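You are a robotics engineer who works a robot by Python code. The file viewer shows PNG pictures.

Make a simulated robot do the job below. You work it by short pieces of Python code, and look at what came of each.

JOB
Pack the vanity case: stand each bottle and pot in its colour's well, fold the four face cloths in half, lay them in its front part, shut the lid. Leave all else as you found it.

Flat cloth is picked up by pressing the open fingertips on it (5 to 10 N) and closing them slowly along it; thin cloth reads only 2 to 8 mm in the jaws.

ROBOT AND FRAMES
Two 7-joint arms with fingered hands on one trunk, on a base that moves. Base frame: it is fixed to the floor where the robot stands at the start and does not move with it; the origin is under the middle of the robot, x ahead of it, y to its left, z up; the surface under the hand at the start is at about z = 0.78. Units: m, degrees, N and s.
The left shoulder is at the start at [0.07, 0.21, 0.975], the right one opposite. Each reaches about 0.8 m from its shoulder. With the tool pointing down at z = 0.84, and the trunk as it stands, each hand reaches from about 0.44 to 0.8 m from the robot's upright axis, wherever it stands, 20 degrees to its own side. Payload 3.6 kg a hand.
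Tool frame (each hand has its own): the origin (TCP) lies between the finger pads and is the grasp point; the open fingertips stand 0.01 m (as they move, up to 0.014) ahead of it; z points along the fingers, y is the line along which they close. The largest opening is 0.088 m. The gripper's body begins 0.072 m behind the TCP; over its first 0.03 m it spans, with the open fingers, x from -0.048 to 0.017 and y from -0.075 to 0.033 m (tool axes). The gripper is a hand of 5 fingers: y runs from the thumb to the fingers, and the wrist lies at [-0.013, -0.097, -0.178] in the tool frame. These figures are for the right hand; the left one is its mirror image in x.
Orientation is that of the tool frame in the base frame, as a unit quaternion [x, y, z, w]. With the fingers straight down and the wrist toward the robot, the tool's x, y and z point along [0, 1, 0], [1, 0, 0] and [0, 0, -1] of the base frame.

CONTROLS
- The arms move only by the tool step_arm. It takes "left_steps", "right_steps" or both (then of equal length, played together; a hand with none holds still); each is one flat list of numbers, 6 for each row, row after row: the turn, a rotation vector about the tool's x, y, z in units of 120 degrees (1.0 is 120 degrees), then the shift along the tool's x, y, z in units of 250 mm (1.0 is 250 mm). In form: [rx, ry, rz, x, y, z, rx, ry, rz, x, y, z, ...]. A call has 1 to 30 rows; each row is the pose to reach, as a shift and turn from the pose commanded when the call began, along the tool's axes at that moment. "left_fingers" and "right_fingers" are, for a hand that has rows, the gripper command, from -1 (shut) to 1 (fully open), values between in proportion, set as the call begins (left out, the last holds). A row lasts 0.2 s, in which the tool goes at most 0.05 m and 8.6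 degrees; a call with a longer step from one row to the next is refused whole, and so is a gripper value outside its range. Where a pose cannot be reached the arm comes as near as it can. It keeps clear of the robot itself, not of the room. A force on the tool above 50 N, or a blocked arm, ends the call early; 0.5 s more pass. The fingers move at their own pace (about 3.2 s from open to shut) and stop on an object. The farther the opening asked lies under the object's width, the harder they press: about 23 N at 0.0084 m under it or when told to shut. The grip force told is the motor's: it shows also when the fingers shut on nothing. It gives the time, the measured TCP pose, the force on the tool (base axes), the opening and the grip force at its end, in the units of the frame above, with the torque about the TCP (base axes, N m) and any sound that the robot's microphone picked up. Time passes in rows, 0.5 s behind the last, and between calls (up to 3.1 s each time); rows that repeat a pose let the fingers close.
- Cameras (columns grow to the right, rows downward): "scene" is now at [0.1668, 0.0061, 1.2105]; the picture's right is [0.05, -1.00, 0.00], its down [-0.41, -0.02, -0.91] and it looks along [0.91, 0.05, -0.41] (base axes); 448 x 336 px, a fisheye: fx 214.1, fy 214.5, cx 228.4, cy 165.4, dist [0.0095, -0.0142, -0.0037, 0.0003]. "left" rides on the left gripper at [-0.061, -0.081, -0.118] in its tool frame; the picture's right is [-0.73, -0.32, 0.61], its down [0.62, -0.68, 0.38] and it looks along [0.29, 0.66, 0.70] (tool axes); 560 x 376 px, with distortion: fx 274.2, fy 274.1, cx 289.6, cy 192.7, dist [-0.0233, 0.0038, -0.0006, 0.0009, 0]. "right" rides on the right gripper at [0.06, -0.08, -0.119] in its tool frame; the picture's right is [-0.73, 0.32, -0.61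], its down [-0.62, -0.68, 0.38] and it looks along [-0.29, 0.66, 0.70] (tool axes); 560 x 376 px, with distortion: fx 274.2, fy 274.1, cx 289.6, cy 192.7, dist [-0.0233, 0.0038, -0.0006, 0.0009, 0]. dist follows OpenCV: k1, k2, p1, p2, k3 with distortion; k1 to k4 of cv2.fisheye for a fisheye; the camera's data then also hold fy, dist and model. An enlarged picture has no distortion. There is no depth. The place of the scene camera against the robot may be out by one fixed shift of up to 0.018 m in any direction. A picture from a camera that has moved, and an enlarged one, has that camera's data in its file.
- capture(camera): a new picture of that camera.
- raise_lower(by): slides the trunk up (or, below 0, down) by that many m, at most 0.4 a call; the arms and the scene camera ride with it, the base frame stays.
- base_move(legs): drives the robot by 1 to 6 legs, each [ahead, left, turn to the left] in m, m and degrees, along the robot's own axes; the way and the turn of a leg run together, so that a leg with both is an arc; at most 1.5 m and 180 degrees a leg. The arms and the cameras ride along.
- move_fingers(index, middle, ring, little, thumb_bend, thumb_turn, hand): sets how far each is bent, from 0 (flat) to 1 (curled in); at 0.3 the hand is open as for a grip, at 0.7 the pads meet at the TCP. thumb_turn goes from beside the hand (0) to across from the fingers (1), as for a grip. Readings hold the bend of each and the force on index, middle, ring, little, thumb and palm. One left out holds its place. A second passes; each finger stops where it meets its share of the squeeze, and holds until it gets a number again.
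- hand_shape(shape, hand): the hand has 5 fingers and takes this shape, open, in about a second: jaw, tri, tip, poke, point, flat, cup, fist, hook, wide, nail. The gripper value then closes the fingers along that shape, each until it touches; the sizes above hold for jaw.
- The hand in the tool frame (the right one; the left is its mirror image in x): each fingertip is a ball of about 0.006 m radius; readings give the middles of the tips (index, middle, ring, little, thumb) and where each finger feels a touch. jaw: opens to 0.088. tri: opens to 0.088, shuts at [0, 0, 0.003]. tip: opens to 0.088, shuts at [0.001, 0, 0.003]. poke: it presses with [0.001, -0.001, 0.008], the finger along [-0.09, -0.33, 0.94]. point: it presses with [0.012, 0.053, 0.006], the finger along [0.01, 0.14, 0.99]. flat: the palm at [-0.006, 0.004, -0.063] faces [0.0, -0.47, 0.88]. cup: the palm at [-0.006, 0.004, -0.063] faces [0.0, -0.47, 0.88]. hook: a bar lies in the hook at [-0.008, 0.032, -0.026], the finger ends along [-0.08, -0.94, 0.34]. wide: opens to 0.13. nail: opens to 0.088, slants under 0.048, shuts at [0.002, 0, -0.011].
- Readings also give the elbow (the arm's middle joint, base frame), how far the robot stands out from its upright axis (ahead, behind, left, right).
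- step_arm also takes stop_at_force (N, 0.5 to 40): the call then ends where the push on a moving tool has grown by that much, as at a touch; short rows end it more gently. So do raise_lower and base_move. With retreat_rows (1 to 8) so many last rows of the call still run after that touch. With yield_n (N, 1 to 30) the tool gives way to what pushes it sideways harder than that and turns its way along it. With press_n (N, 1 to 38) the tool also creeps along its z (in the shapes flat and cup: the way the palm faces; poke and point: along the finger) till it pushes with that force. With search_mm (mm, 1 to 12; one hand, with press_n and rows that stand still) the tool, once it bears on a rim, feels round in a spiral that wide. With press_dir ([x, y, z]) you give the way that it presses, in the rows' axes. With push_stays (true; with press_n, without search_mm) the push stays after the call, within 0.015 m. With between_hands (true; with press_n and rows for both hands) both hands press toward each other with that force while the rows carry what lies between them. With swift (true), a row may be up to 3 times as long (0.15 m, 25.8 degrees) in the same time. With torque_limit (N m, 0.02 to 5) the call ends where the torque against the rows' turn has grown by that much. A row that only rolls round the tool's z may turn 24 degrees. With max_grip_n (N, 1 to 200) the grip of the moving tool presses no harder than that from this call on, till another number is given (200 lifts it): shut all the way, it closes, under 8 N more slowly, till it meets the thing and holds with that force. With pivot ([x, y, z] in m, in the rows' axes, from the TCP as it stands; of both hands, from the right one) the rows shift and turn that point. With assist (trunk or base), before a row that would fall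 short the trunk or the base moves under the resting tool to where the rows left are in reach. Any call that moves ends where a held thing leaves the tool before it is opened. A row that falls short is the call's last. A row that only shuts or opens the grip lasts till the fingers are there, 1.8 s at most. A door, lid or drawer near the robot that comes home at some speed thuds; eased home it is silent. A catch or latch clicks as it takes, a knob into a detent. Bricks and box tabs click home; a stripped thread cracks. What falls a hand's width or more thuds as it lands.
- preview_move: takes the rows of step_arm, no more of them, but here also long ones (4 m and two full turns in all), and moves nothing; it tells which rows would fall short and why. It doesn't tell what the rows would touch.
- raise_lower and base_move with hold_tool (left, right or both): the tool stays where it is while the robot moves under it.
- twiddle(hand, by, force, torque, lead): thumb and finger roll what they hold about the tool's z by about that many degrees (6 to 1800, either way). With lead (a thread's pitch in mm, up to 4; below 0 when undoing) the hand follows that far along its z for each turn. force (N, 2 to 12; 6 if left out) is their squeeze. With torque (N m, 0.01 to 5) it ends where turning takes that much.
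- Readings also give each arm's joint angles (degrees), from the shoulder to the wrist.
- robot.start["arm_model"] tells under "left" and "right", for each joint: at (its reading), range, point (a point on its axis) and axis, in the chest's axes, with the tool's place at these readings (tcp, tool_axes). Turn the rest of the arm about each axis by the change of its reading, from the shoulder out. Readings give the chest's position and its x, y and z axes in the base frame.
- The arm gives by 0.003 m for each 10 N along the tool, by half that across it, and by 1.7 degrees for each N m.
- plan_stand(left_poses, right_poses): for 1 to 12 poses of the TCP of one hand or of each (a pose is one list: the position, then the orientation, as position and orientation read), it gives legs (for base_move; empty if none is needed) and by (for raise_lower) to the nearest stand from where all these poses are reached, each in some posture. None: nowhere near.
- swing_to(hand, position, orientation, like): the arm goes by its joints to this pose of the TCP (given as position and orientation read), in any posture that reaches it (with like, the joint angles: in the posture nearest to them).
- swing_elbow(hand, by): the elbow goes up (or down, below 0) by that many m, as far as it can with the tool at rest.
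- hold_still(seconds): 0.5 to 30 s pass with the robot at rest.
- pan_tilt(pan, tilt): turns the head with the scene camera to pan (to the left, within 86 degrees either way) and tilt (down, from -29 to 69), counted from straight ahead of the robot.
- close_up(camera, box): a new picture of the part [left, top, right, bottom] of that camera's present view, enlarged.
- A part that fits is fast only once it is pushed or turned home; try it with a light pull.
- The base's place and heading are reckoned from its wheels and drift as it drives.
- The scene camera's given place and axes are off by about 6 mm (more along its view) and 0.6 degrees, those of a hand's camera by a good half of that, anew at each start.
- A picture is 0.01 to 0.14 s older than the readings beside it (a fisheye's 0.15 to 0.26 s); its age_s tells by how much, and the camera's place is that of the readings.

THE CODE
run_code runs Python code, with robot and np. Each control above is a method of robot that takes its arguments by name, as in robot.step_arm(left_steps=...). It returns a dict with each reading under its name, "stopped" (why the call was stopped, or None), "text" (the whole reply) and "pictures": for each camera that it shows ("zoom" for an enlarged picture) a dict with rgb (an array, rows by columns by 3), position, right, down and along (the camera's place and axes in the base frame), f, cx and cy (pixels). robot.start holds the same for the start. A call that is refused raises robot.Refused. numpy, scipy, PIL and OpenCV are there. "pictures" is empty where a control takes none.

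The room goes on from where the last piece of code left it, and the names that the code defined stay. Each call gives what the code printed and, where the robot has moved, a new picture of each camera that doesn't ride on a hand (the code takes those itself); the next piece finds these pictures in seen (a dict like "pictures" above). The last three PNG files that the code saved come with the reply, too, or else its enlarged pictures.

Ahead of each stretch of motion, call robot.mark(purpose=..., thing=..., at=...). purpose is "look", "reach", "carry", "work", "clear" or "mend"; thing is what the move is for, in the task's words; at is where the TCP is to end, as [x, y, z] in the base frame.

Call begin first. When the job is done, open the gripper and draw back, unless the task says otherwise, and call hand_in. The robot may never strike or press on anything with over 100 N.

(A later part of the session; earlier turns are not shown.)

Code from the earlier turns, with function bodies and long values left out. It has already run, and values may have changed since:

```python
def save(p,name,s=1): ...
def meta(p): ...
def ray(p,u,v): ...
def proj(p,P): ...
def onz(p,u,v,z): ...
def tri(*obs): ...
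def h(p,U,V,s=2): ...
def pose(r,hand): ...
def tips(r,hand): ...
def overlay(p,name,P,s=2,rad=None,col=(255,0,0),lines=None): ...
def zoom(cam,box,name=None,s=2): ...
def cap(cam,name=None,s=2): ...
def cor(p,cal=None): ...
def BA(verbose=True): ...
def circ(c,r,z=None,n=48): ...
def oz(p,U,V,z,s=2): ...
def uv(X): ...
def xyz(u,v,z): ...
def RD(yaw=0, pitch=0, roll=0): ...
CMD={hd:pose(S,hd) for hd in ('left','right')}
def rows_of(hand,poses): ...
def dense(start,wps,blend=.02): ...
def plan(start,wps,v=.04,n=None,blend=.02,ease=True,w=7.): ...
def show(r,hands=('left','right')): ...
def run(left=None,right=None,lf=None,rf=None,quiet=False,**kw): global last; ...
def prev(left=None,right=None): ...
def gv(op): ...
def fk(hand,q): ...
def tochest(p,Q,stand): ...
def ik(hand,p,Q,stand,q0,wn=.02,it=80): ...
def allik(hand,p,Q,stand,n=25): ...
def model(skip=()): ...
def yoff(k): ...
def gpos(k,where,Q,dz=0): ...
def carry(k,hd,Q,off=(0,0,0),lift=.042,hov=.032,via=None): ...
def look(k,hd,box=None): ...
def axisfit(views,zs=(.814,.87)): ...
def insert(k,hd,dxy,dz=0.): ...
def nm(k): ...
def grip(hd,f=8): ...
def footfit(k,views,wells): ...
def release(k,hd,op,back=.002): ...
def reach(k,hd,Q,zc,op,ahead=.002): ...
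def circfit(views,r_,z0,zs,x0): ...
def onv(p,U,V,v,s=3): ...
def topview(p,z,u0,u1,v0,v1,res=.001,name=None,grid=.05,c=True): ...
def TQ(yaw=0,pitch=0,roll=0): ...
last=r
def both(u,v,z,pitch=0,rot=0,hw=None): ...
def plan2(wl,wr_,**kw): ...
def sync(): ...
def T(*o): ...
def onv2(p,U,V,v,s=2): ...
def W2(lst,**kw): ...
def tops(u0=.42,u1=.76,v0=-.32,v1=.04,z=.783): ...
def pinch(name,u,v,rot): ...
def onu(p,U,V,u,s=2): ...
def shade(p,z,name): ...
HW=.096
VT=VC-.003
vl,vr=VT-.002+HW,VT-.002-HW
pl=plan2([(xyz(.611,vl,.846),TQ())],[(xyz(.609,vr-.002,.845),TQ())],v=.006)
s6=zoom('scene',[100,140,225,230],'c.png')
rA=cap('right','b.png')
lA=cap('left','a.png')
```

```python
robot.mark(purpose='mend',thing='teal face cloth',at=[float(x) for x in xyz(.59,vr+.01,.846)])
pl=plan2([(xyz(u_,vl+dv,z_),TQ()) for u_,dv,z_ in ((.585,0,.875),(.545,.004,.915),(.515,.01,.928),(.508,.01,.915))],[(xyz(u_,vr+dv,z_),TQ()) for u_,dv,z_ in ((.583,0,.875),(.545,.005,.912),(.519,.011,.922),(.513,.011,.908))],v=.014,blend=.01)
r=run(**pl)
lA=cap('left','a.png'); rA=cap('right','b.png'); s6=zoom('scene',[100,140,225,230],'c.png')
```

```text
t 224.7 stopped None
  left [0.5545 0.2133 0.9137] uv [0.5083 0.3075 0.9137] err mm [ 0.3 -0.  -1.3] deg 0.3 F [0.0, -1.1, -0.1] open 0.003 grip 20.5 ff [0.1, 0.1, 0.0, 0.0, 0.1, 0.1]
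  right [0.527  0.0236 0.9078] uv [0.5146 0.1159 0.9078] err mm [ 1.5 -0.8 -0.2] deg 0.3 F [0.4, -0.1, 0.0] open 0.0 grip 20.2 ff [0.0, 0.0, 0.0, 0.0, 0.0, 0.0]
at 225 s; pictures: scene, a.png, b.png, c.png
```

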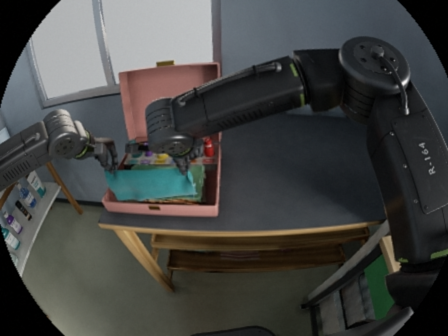

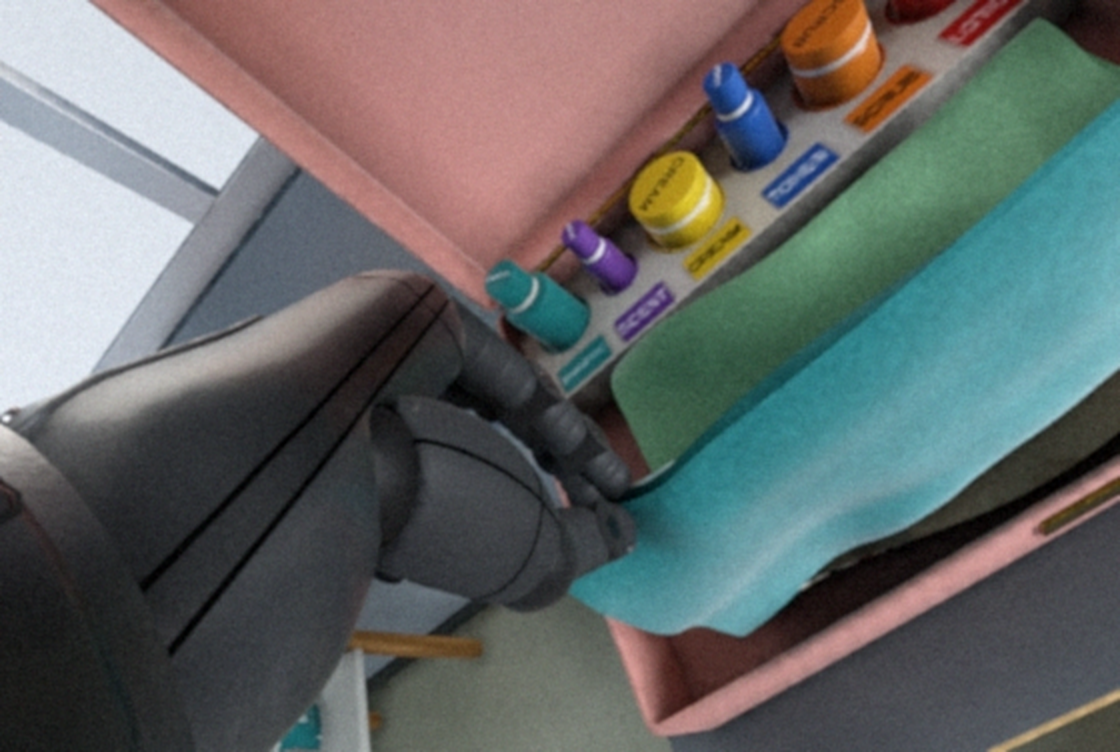

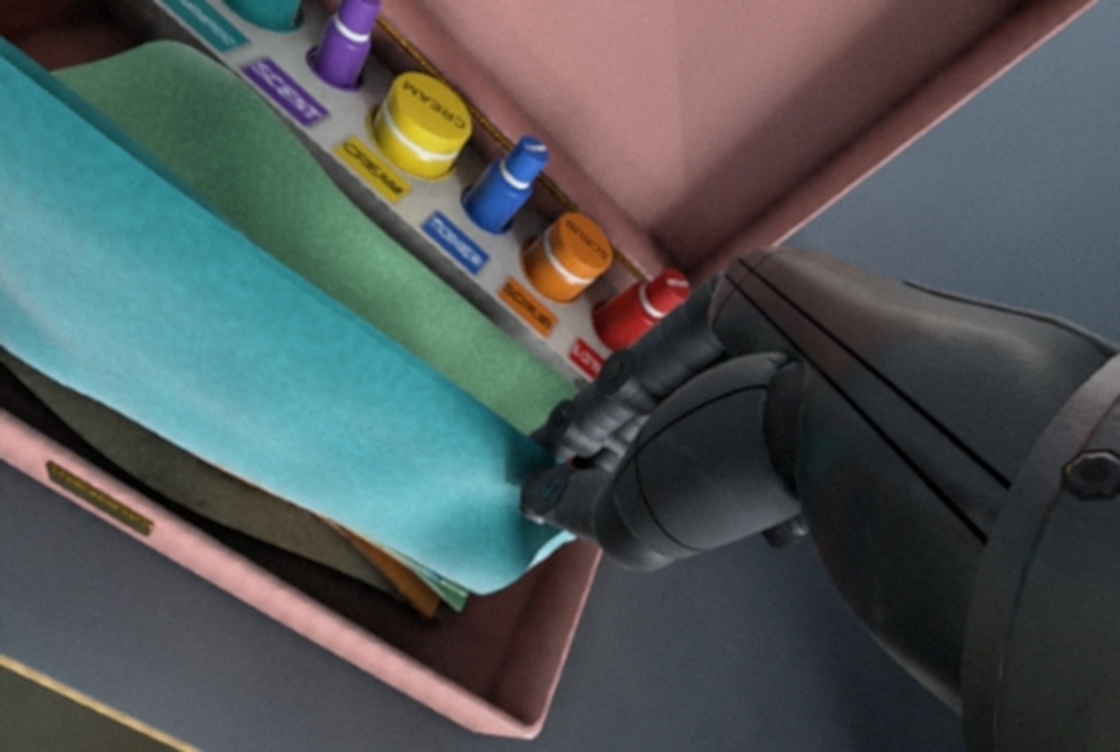

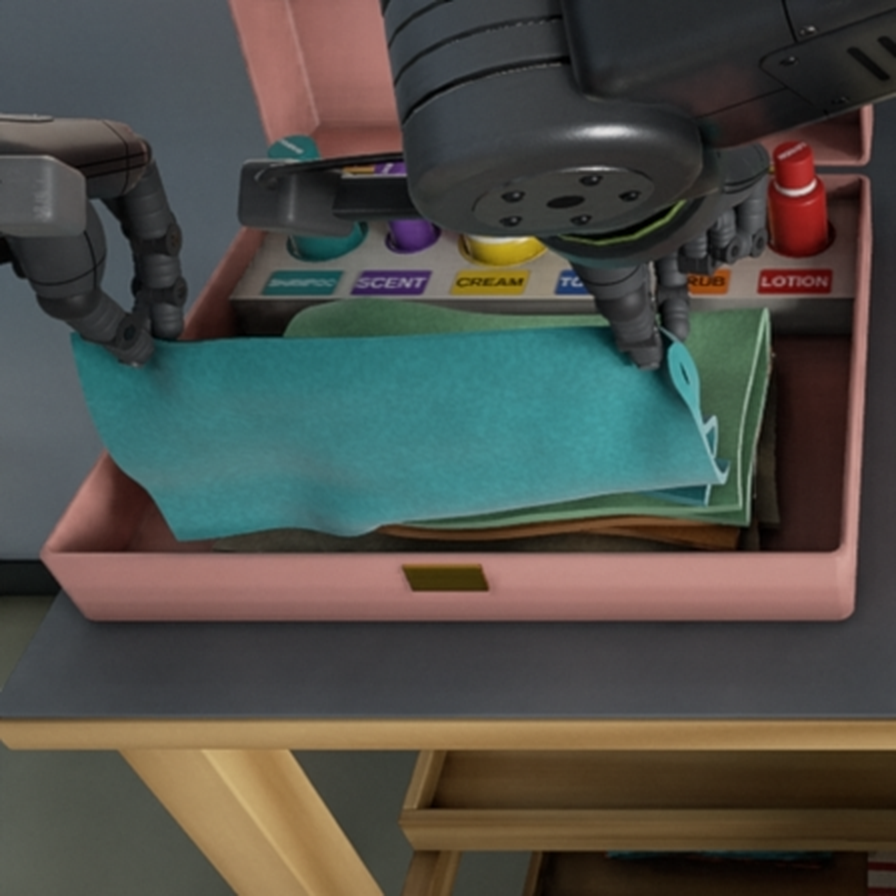

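```python
a1=zoom('scene',[180,170,215,210],'a.png'); a2=zoom('right',[170,230,310,325],'b.png')
print('FR',T((s6,707,503),(rA,436,592)),'NL',T((s6,180,540),(lA,741,636)))
print('green fold left',T((lA,640,335),(rA,165,41)),T((lA,640,335),(s6,320,303)))
```

```text
FR (array([0.4965, 0.1055, 0.823 ]), [0.8, 0.8]) NL (array([0.4876, 0.3274, 0.8113]), [0.1, 0.1])
green fold left (array([0.5725, 0.2831, 0.8783]), [4.6, 4.6]) (array([0.5935, 0.2891, 0.856 ]), [4.5, 4.5])
at 225 s; pictures: a.png, b.png
```

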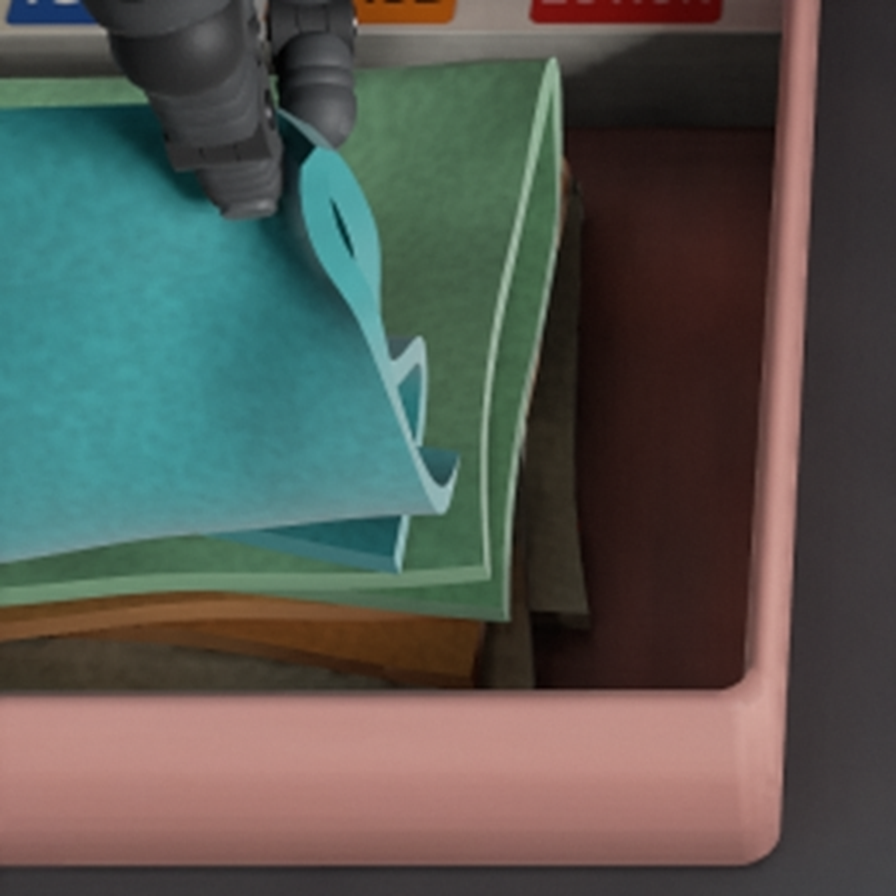

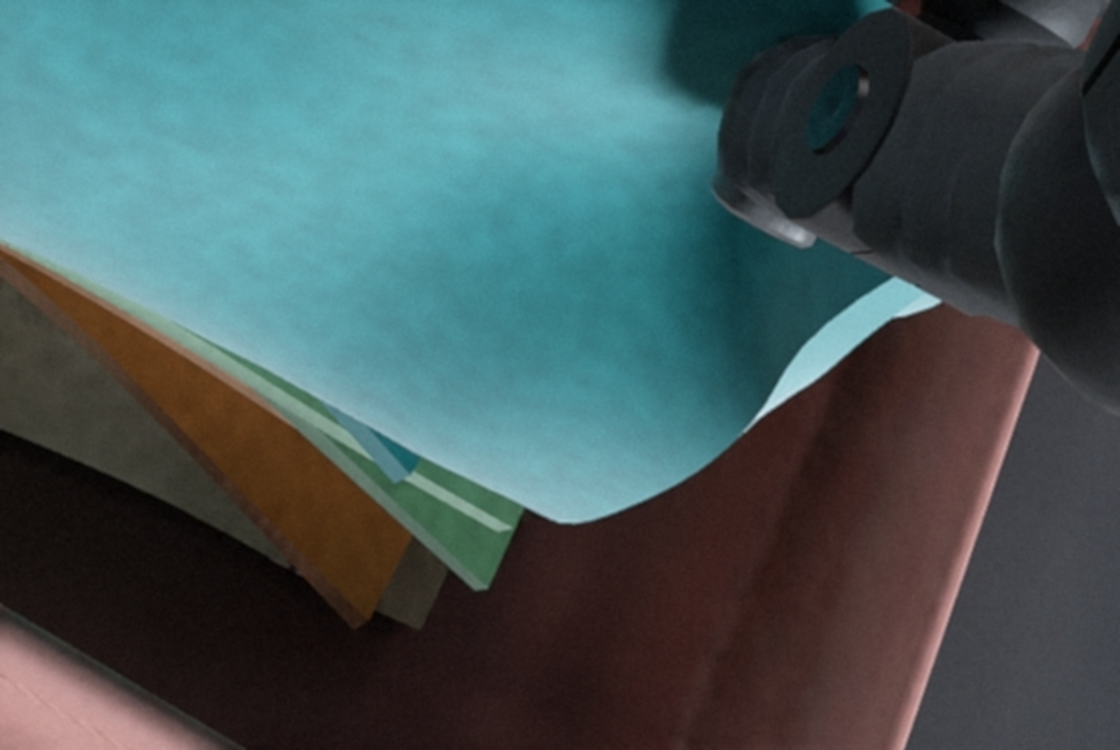

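```python
r=run(right=[(xyz(u_,vr+.012,z_),TQ()) for u_,z_ in ((.513,.915),(.513,.925),(.514,.932),(.515,.933))],left=[(xyz(u_,vl+.01,z_),TQ()) for u_,z_ in ((.509,.917),(.511,.92),(.513,.922),(.514,.922))])
a1=zoom('scene',[170,155,220,210],'a.png'); rA=cap('right','b.png'); s6=zoom('scene',[100,140,225,230],'c.png')
```

```text
t 226.3 stopped None
  left [0.5605 0.2122 0.9205] uv [0.5144 0.3075 0.9205] err mm [ 0.4 -0.1 -1.5] deg 0.3 F [-0.2, -0.7, -0.2] open 0.0022 grip 19.8 ff [0.2, 0.0, 0.0, 0.0, 0.0, 0.0]
  right [0.5295 0.0246 0.9324] uv [0.5169 0.1174 0.9324] err mm [ 1.9 -0.5 -0.6] deg 0.3 F [0.4, 0.6, -1.2] open 0.0 grip 20.6 ff [0.0, 0.0, 0.1, 0.0, 0.0, 0.0]
at 227 s; pictures: scene, a.png, b.png, c.png
```

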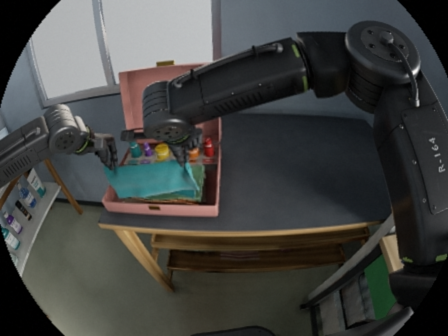

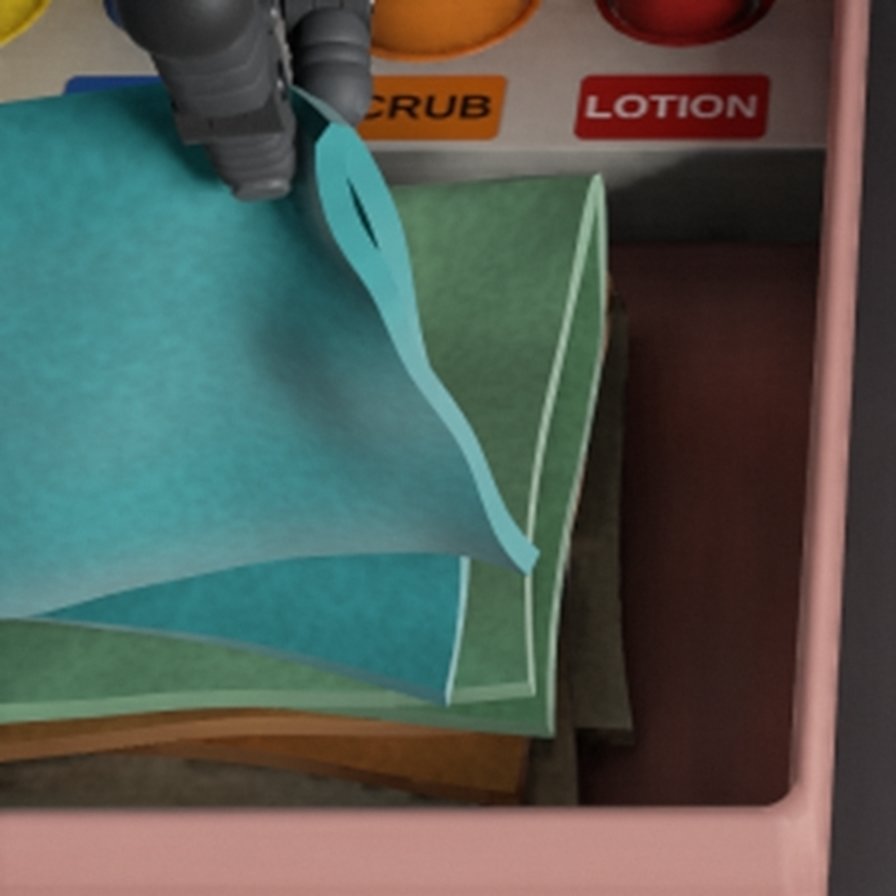

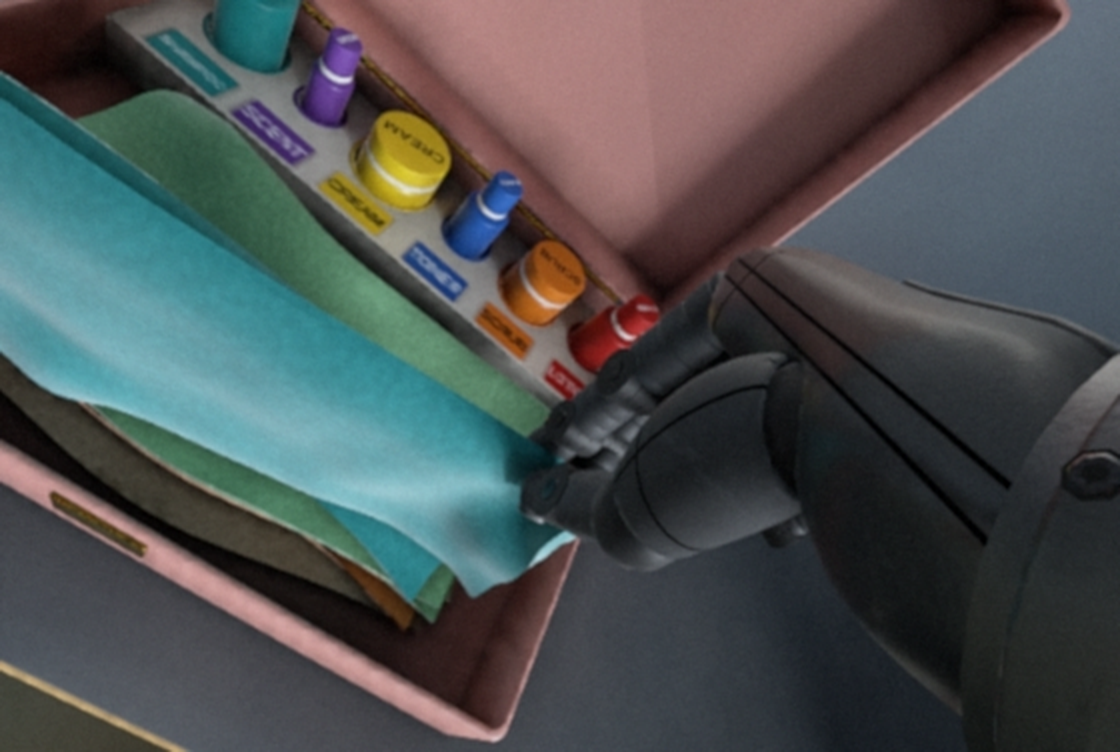

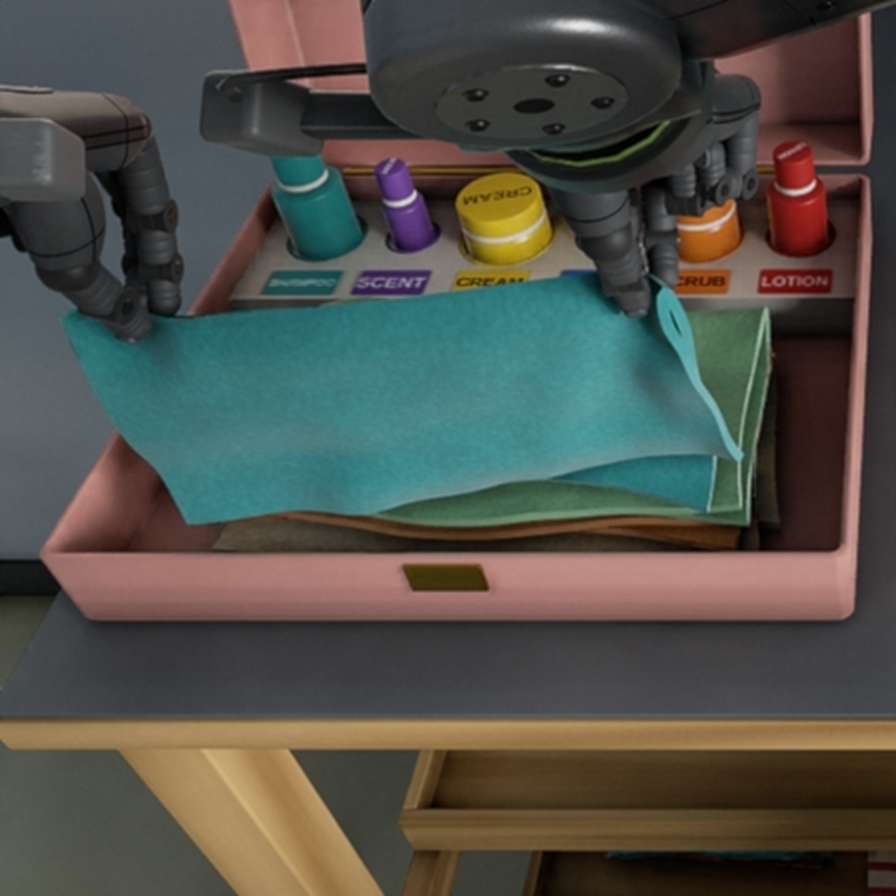

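```python
robot.mark(purpose='carry',thing='teal face cloth',at=[float(x) for x in xyz(.588,vr+.012,.848)])
Lw=[(.522,.92),(.532,.915),(.541,.907),(.549,.899),(.557,.891),(.566,.883),(.575,.875),(.584,.867),(.593,.859),(.601,.852),(.606,.848)]
Rw=[(.514,.926),(.514,.917),(.517,.908),(.523,.898),(.531,.889),(.541,.88),(.552,.871),(.563,.863),(.574,.856),(.583,.851),(.587,.848)]
r=run(left=[(xyz(u_,vl+.009,z_),TQ()) for u_,z_ in Lw],right=[(xyz(u_,vr+.012,z_),TQ()) for u_,z_ in Rw])
lA=cap('left','a.png'); rA=cap('right','b.png'); s6=zoom('scene',[100,140,225,230],'c.png')
```

```text
t 229.4 stopped None
  left [0.6508 0.1946 0.8466] uv [0.6064 0.3061 0.8466] err mm [ 0.3 -0.5 -1.4] deg 0.3 F [-0.3, 0.0, 0.2] open 0.0022 grip 20.8 ff [0.0, 0.0, 0.0, 0.1, 0.0, 0.0]
  right [0.5996 0.0118 0.8472] uv [0.5882 0.1171 0.8472] err mm [ 1.1 -0.6 -0.8] deg 0.3 F [-0.6, 0.7, 0.2] open 0.0 grip 20.0 ff [0.1, 0.0, 0.0, 0.1, 0.0, 0.0]
at 229 s; pictures: scene, a.png, b.png, c.png
```

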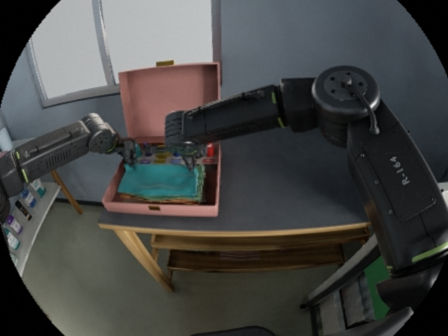

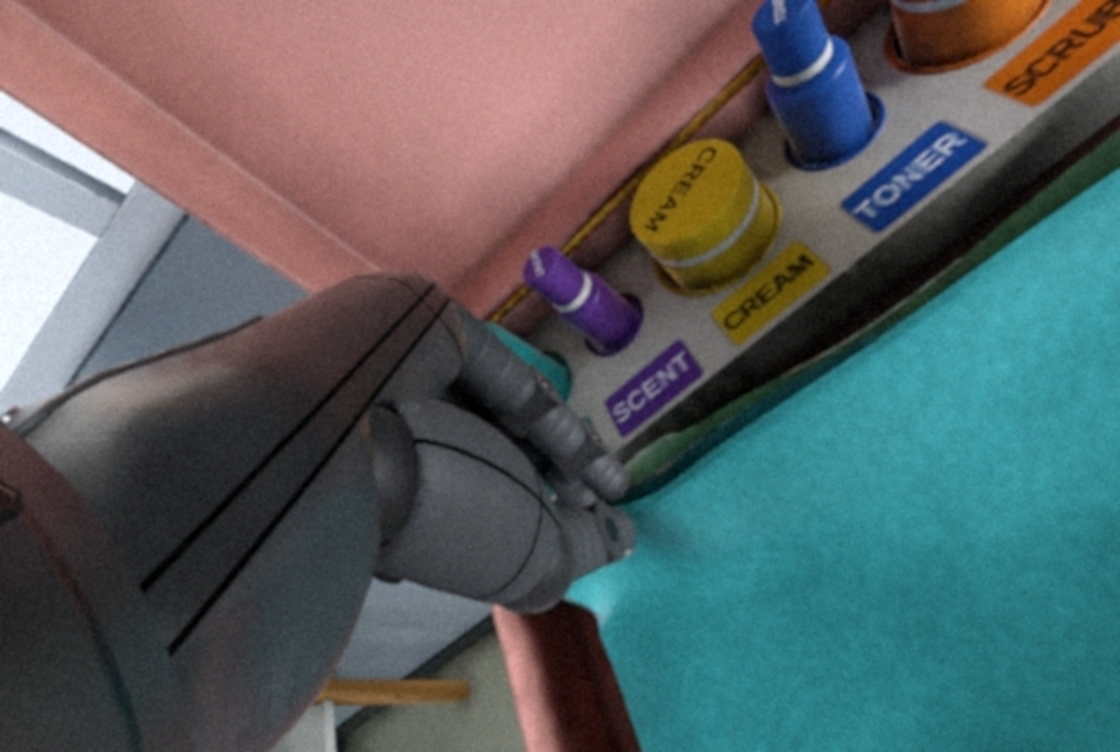

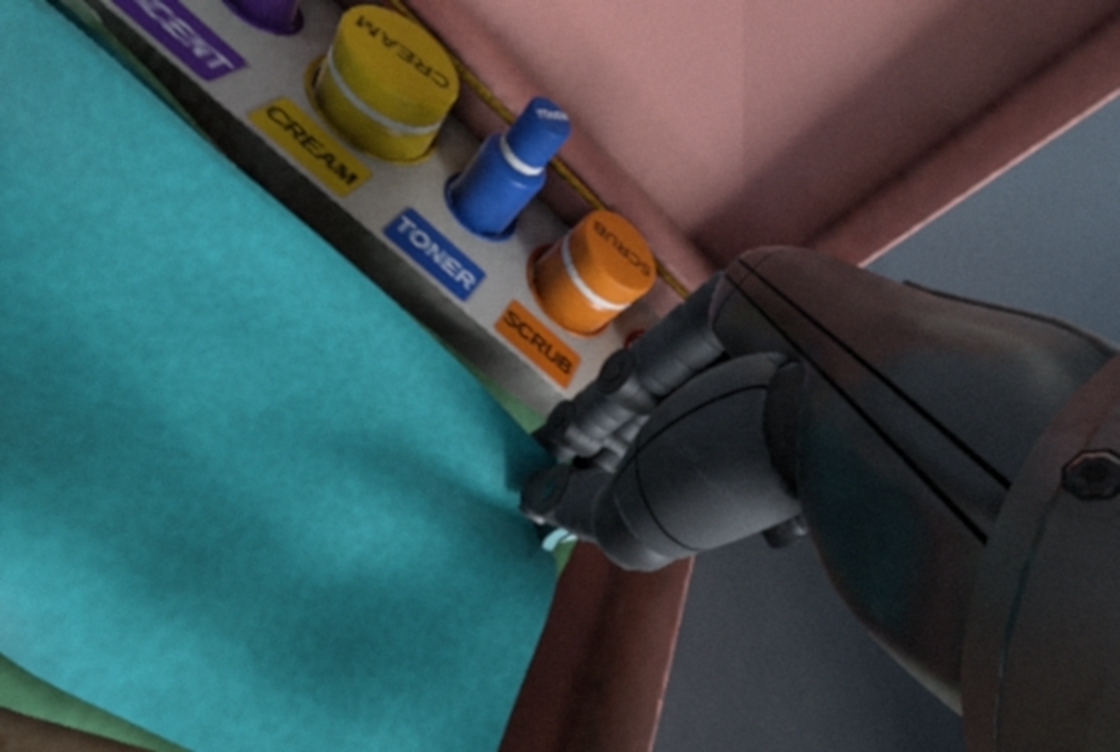

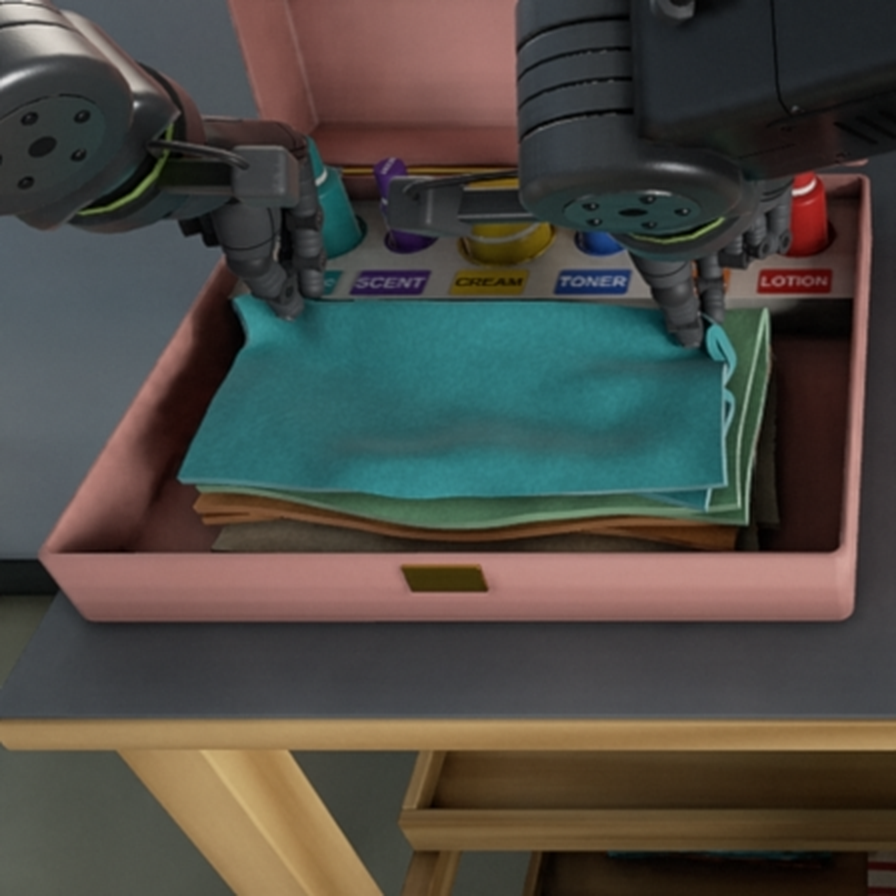

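```python
import inspect
for h in ('left','right'):
    print(h, uv(CMD[h][0]), CMD[h][1].as_quat())
print(last['text'])
p=cap('scene','s.png'); z=zoom('scene',[100,140,225,230],'z.png')
```

```text
left [0.606  0.3065 0.848 ] [0.7668 0.6419 0.     0.    ]
right [0.587  0.1175 0.848 ] [0.7668 0.6419 0.     0.    ]
t: 229.4
left_position: [0.6508, 0.1946, 0.8466]
left_orientation: [0.767, 0.642, -0.002, -0.001]
left_wrist_force: [-0.3, 0.0, 0.2]
left_ft_torque: [-0.06, -0.02, -0.02]
left_opening: 0.0022
left_grip_force: 20.8
left_shape: tri
left_bend: [0.67, 0.7, 1.0, 1.0, 0.69, 1.0]
left_finger forces: [0.0, 0.0, 0.0, 0.1, 0.0, 0.0]
left_fingertips: [[-0.0015, 0.0071, 0.0044], [0.0081, 0.0066, 0.0014], [0.0202, -0.0042, -0.0557], [0.0313, -0.0042, -0.0589], [0.004, -0.0065, 0.0017]]
left_joint angles: [99.7, 40.2, -110.5, 83.2, 74.5, -46.8, 42.8]
left_elbow: [0.3199, 0.387, 1.088]
right_position: [0.5996, 0.0118, 0.8472]
right_orientation: [0.767, 0.641, -0.002, -0.001]
right_wrist_force: [-0.6, 0.7, 0.2]
right_ft_torque: [-0.07, -0.04, -0.05]
right_opening: 0.0
right_grip_force: 20.0
right_shape: tri
right_bend: [0.67, 0.71, 1.0, 1.0, 0.67, 1.0]
right_finger forces: [0.1, 0.0, 0.0, 0.1, 0.0, 0.0]
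right_fingertips: [[0.009, 0.0028, 0.0045], [-0.006, 0.0024, 0.0013], [-0.0207, -0.0047, -0.0558], [-0.0313, -0.0047, -0.0594], [0.0041, -0.0082, 0.0017]]
right_joint angles: [106.9, 7.3, -118.8, 83.2, 70.8, -64.2, 94.8]
right_elbow: [0.368, -0.224, 1.132]
left joints allow a turn about the tool's z of: [70.0, -90.0]
right joints allow a turn about the tool's z of: [50.0, -120.0]
trunk travel left (down, up): [-0.591, 0.349]
robot x, y, heading: [-0.0006, 0.0006, 0.3]
stands out: [0.7, 0.27, 0.46, 0.3]
chest position: [0.0037, 0.0009, 1.0558]
chest axes: [[1.0, 0.0, -0.0035], [0.0, 1.0, -0.0009], [0.0035, 0.0009, 1.0]]
head pan, tilt: [-10.0, 41.9]
at 229 s; pictures: s.png, z.png
```

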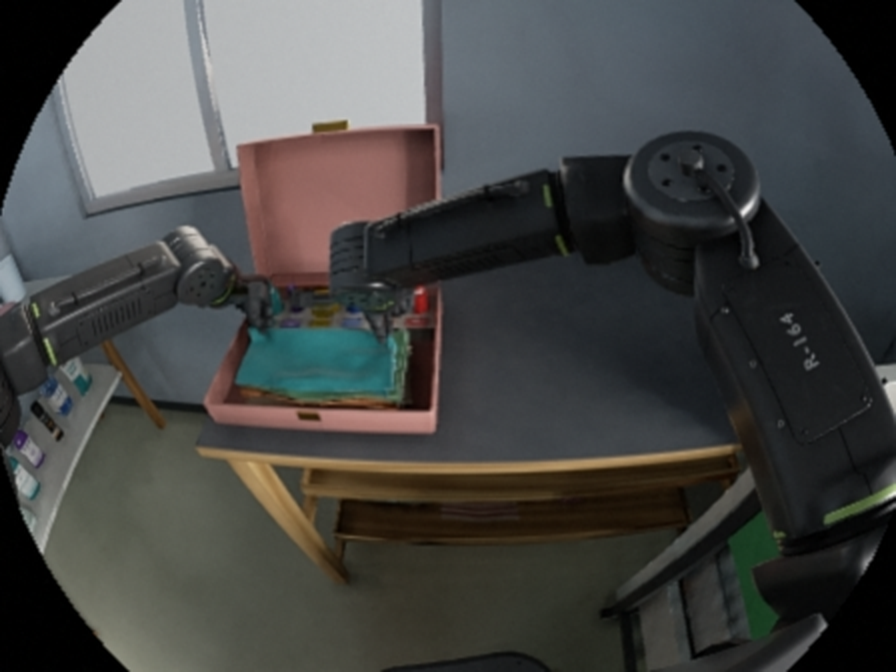

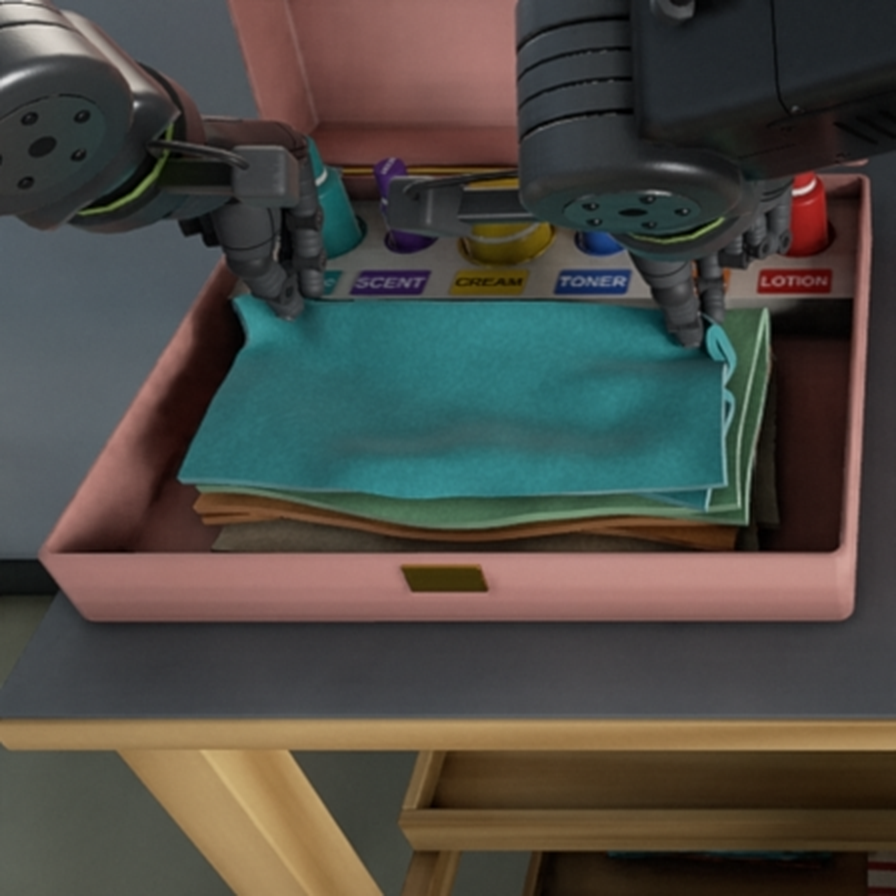

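```python
robot.mark(purpose='clear',thing='teal face cloth',at=[float(x) for x in xyz(.612,.3065,.92)])
rows={}
for hd,du in (('left',.006),('right',.010)):
    u0,v0,z0=uv(CMD[hd][0])
    seq=[(.15,0),(.35,0),(.6,.001),(.85,.003),(1,.008),(1,.02),(1,.04),(1,.062),(1,.072)]
    rows[hd]=[(xyz(u0+du*a,v0,z0+b),TQ()) for a,b in seq]
r=run(**rows,lf=gv(.045),rf=gv(.045))
z=zoom('scene',[100,140,225,230],'z.png')
pl=cap('left','l.png'); pr=cap('right','r.png')
```

```text
t 231.8 stopped None
  left [0.6567 0.194  0.9183] uv [0.6123 0.3065 0.9183] err mm [ 0.3 -0.1 -1.7] deg 0.3 F [-0.3, 0.5, -0.2] open 0.0452 grip 0.0 ff [0.1, 0.1, 0.1, 0.0, 0.0, 0.0]
  right [0.6094 0.0098 0.9185] uv [0.5982 0.1169 0.9185] err mm [ 1.  -0.8 -1.5] deg 0.3 F [0.2, 0.0, -0.6] open 0.045 grip 0.1 ff [0.1, 0.0, 0.1, 0.0, 0.0, 0.1]
at 232 s; pictures: scene, z.png, l.png, r.png
```

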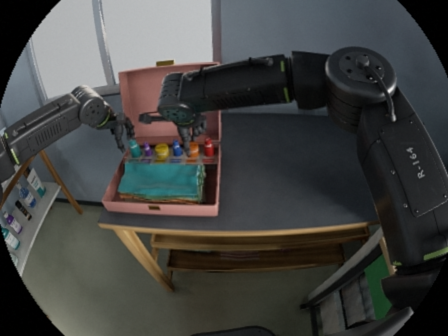

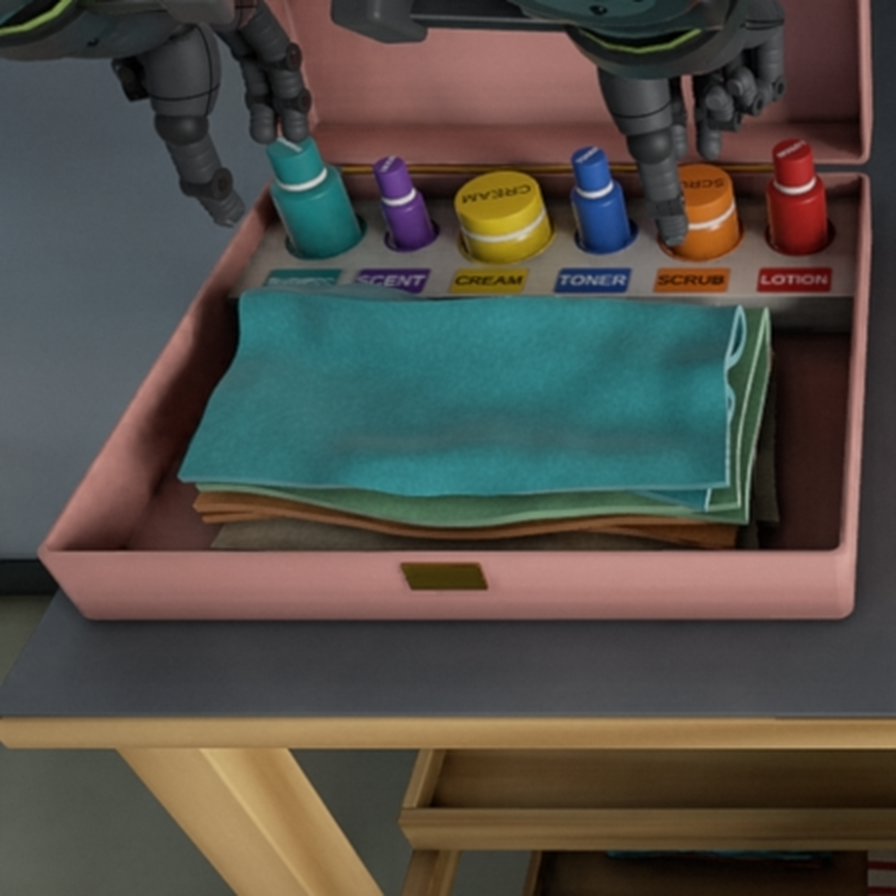

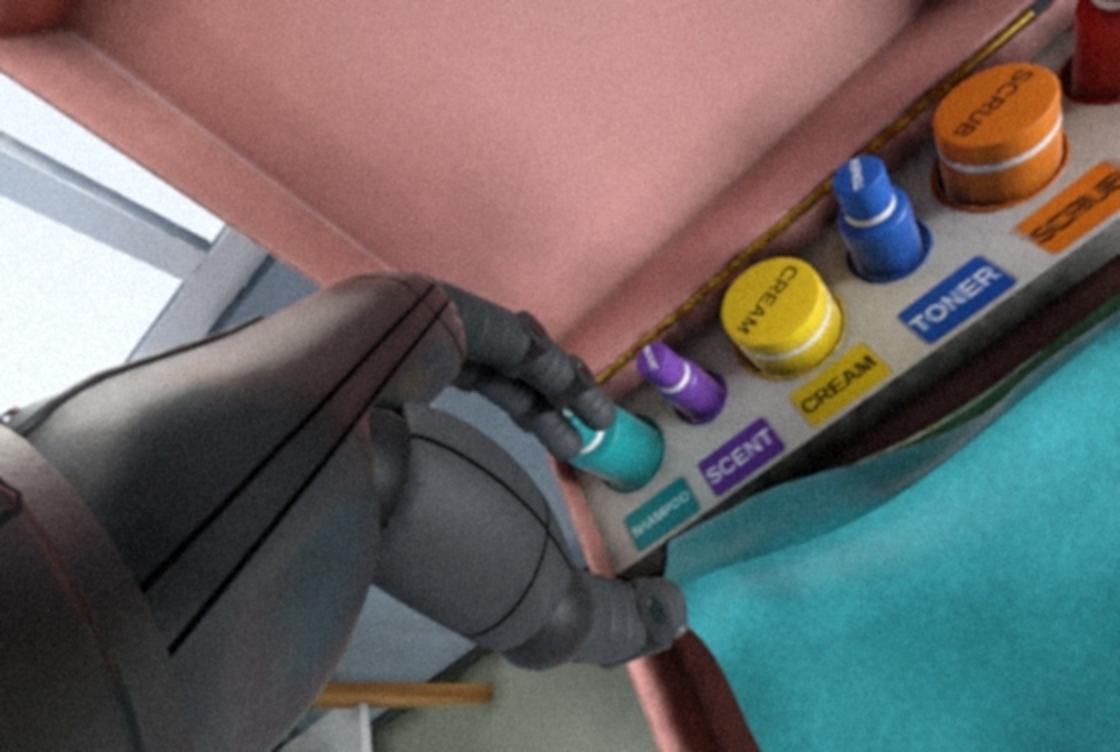

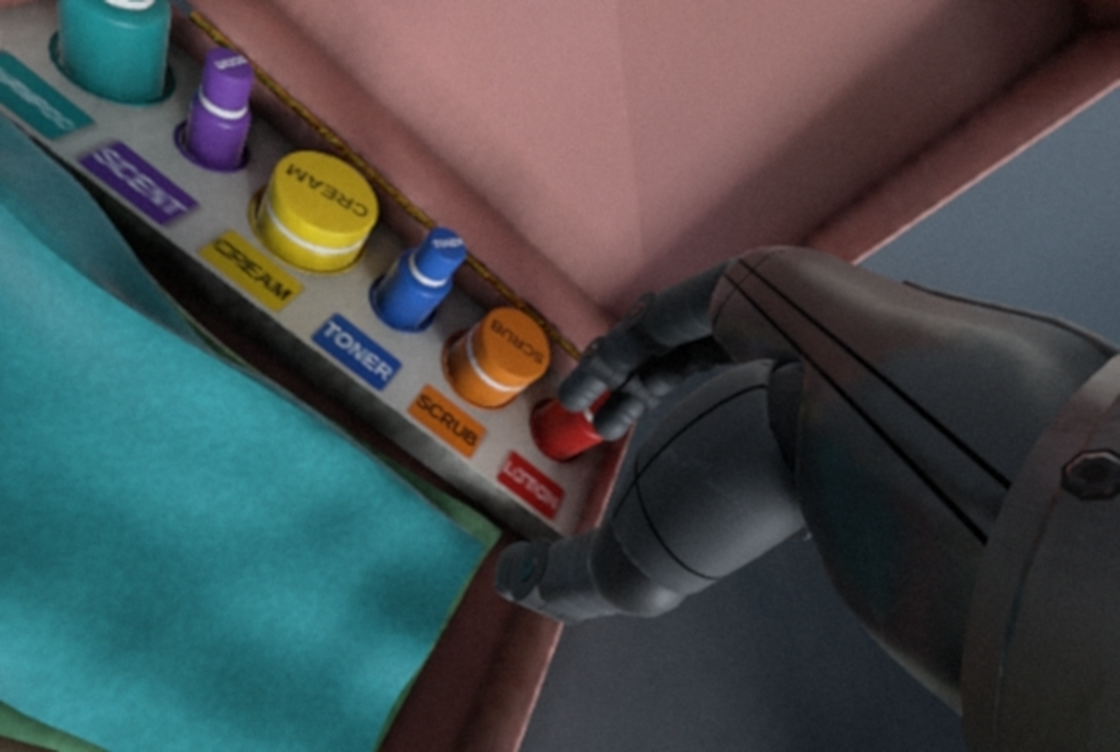

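```python
zl=zoom('scene',[110,45,235,150],'z.png')
print(cor(zl)['position'], uv(cor(zl)['position']))
zl2=zoom('left',[0,0,200,150],'l.png'); zr2=zoom('right',[400,0,560,120],'r.png')
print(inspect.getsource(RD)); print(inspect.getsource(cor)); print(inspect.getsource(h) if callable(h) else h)
```

```text
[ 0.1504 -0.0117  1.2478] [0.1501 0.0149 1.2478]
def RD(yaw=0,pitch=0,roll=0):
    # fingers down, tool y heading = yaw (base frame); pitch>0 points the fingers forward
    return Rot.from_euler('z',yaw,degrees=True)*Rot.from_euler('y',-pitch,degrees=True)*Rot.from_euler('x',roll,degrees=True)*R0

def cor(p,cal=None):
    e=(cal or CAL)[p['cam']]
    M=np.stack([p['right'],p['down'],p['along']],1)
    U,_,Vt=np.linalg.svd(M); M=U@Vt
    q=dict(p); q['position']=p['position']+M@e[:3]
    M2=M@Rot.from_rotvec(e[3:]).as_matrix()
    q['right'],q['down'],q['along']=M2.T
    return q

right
at 232 s; pictures: z.png, l.png, r.png
```

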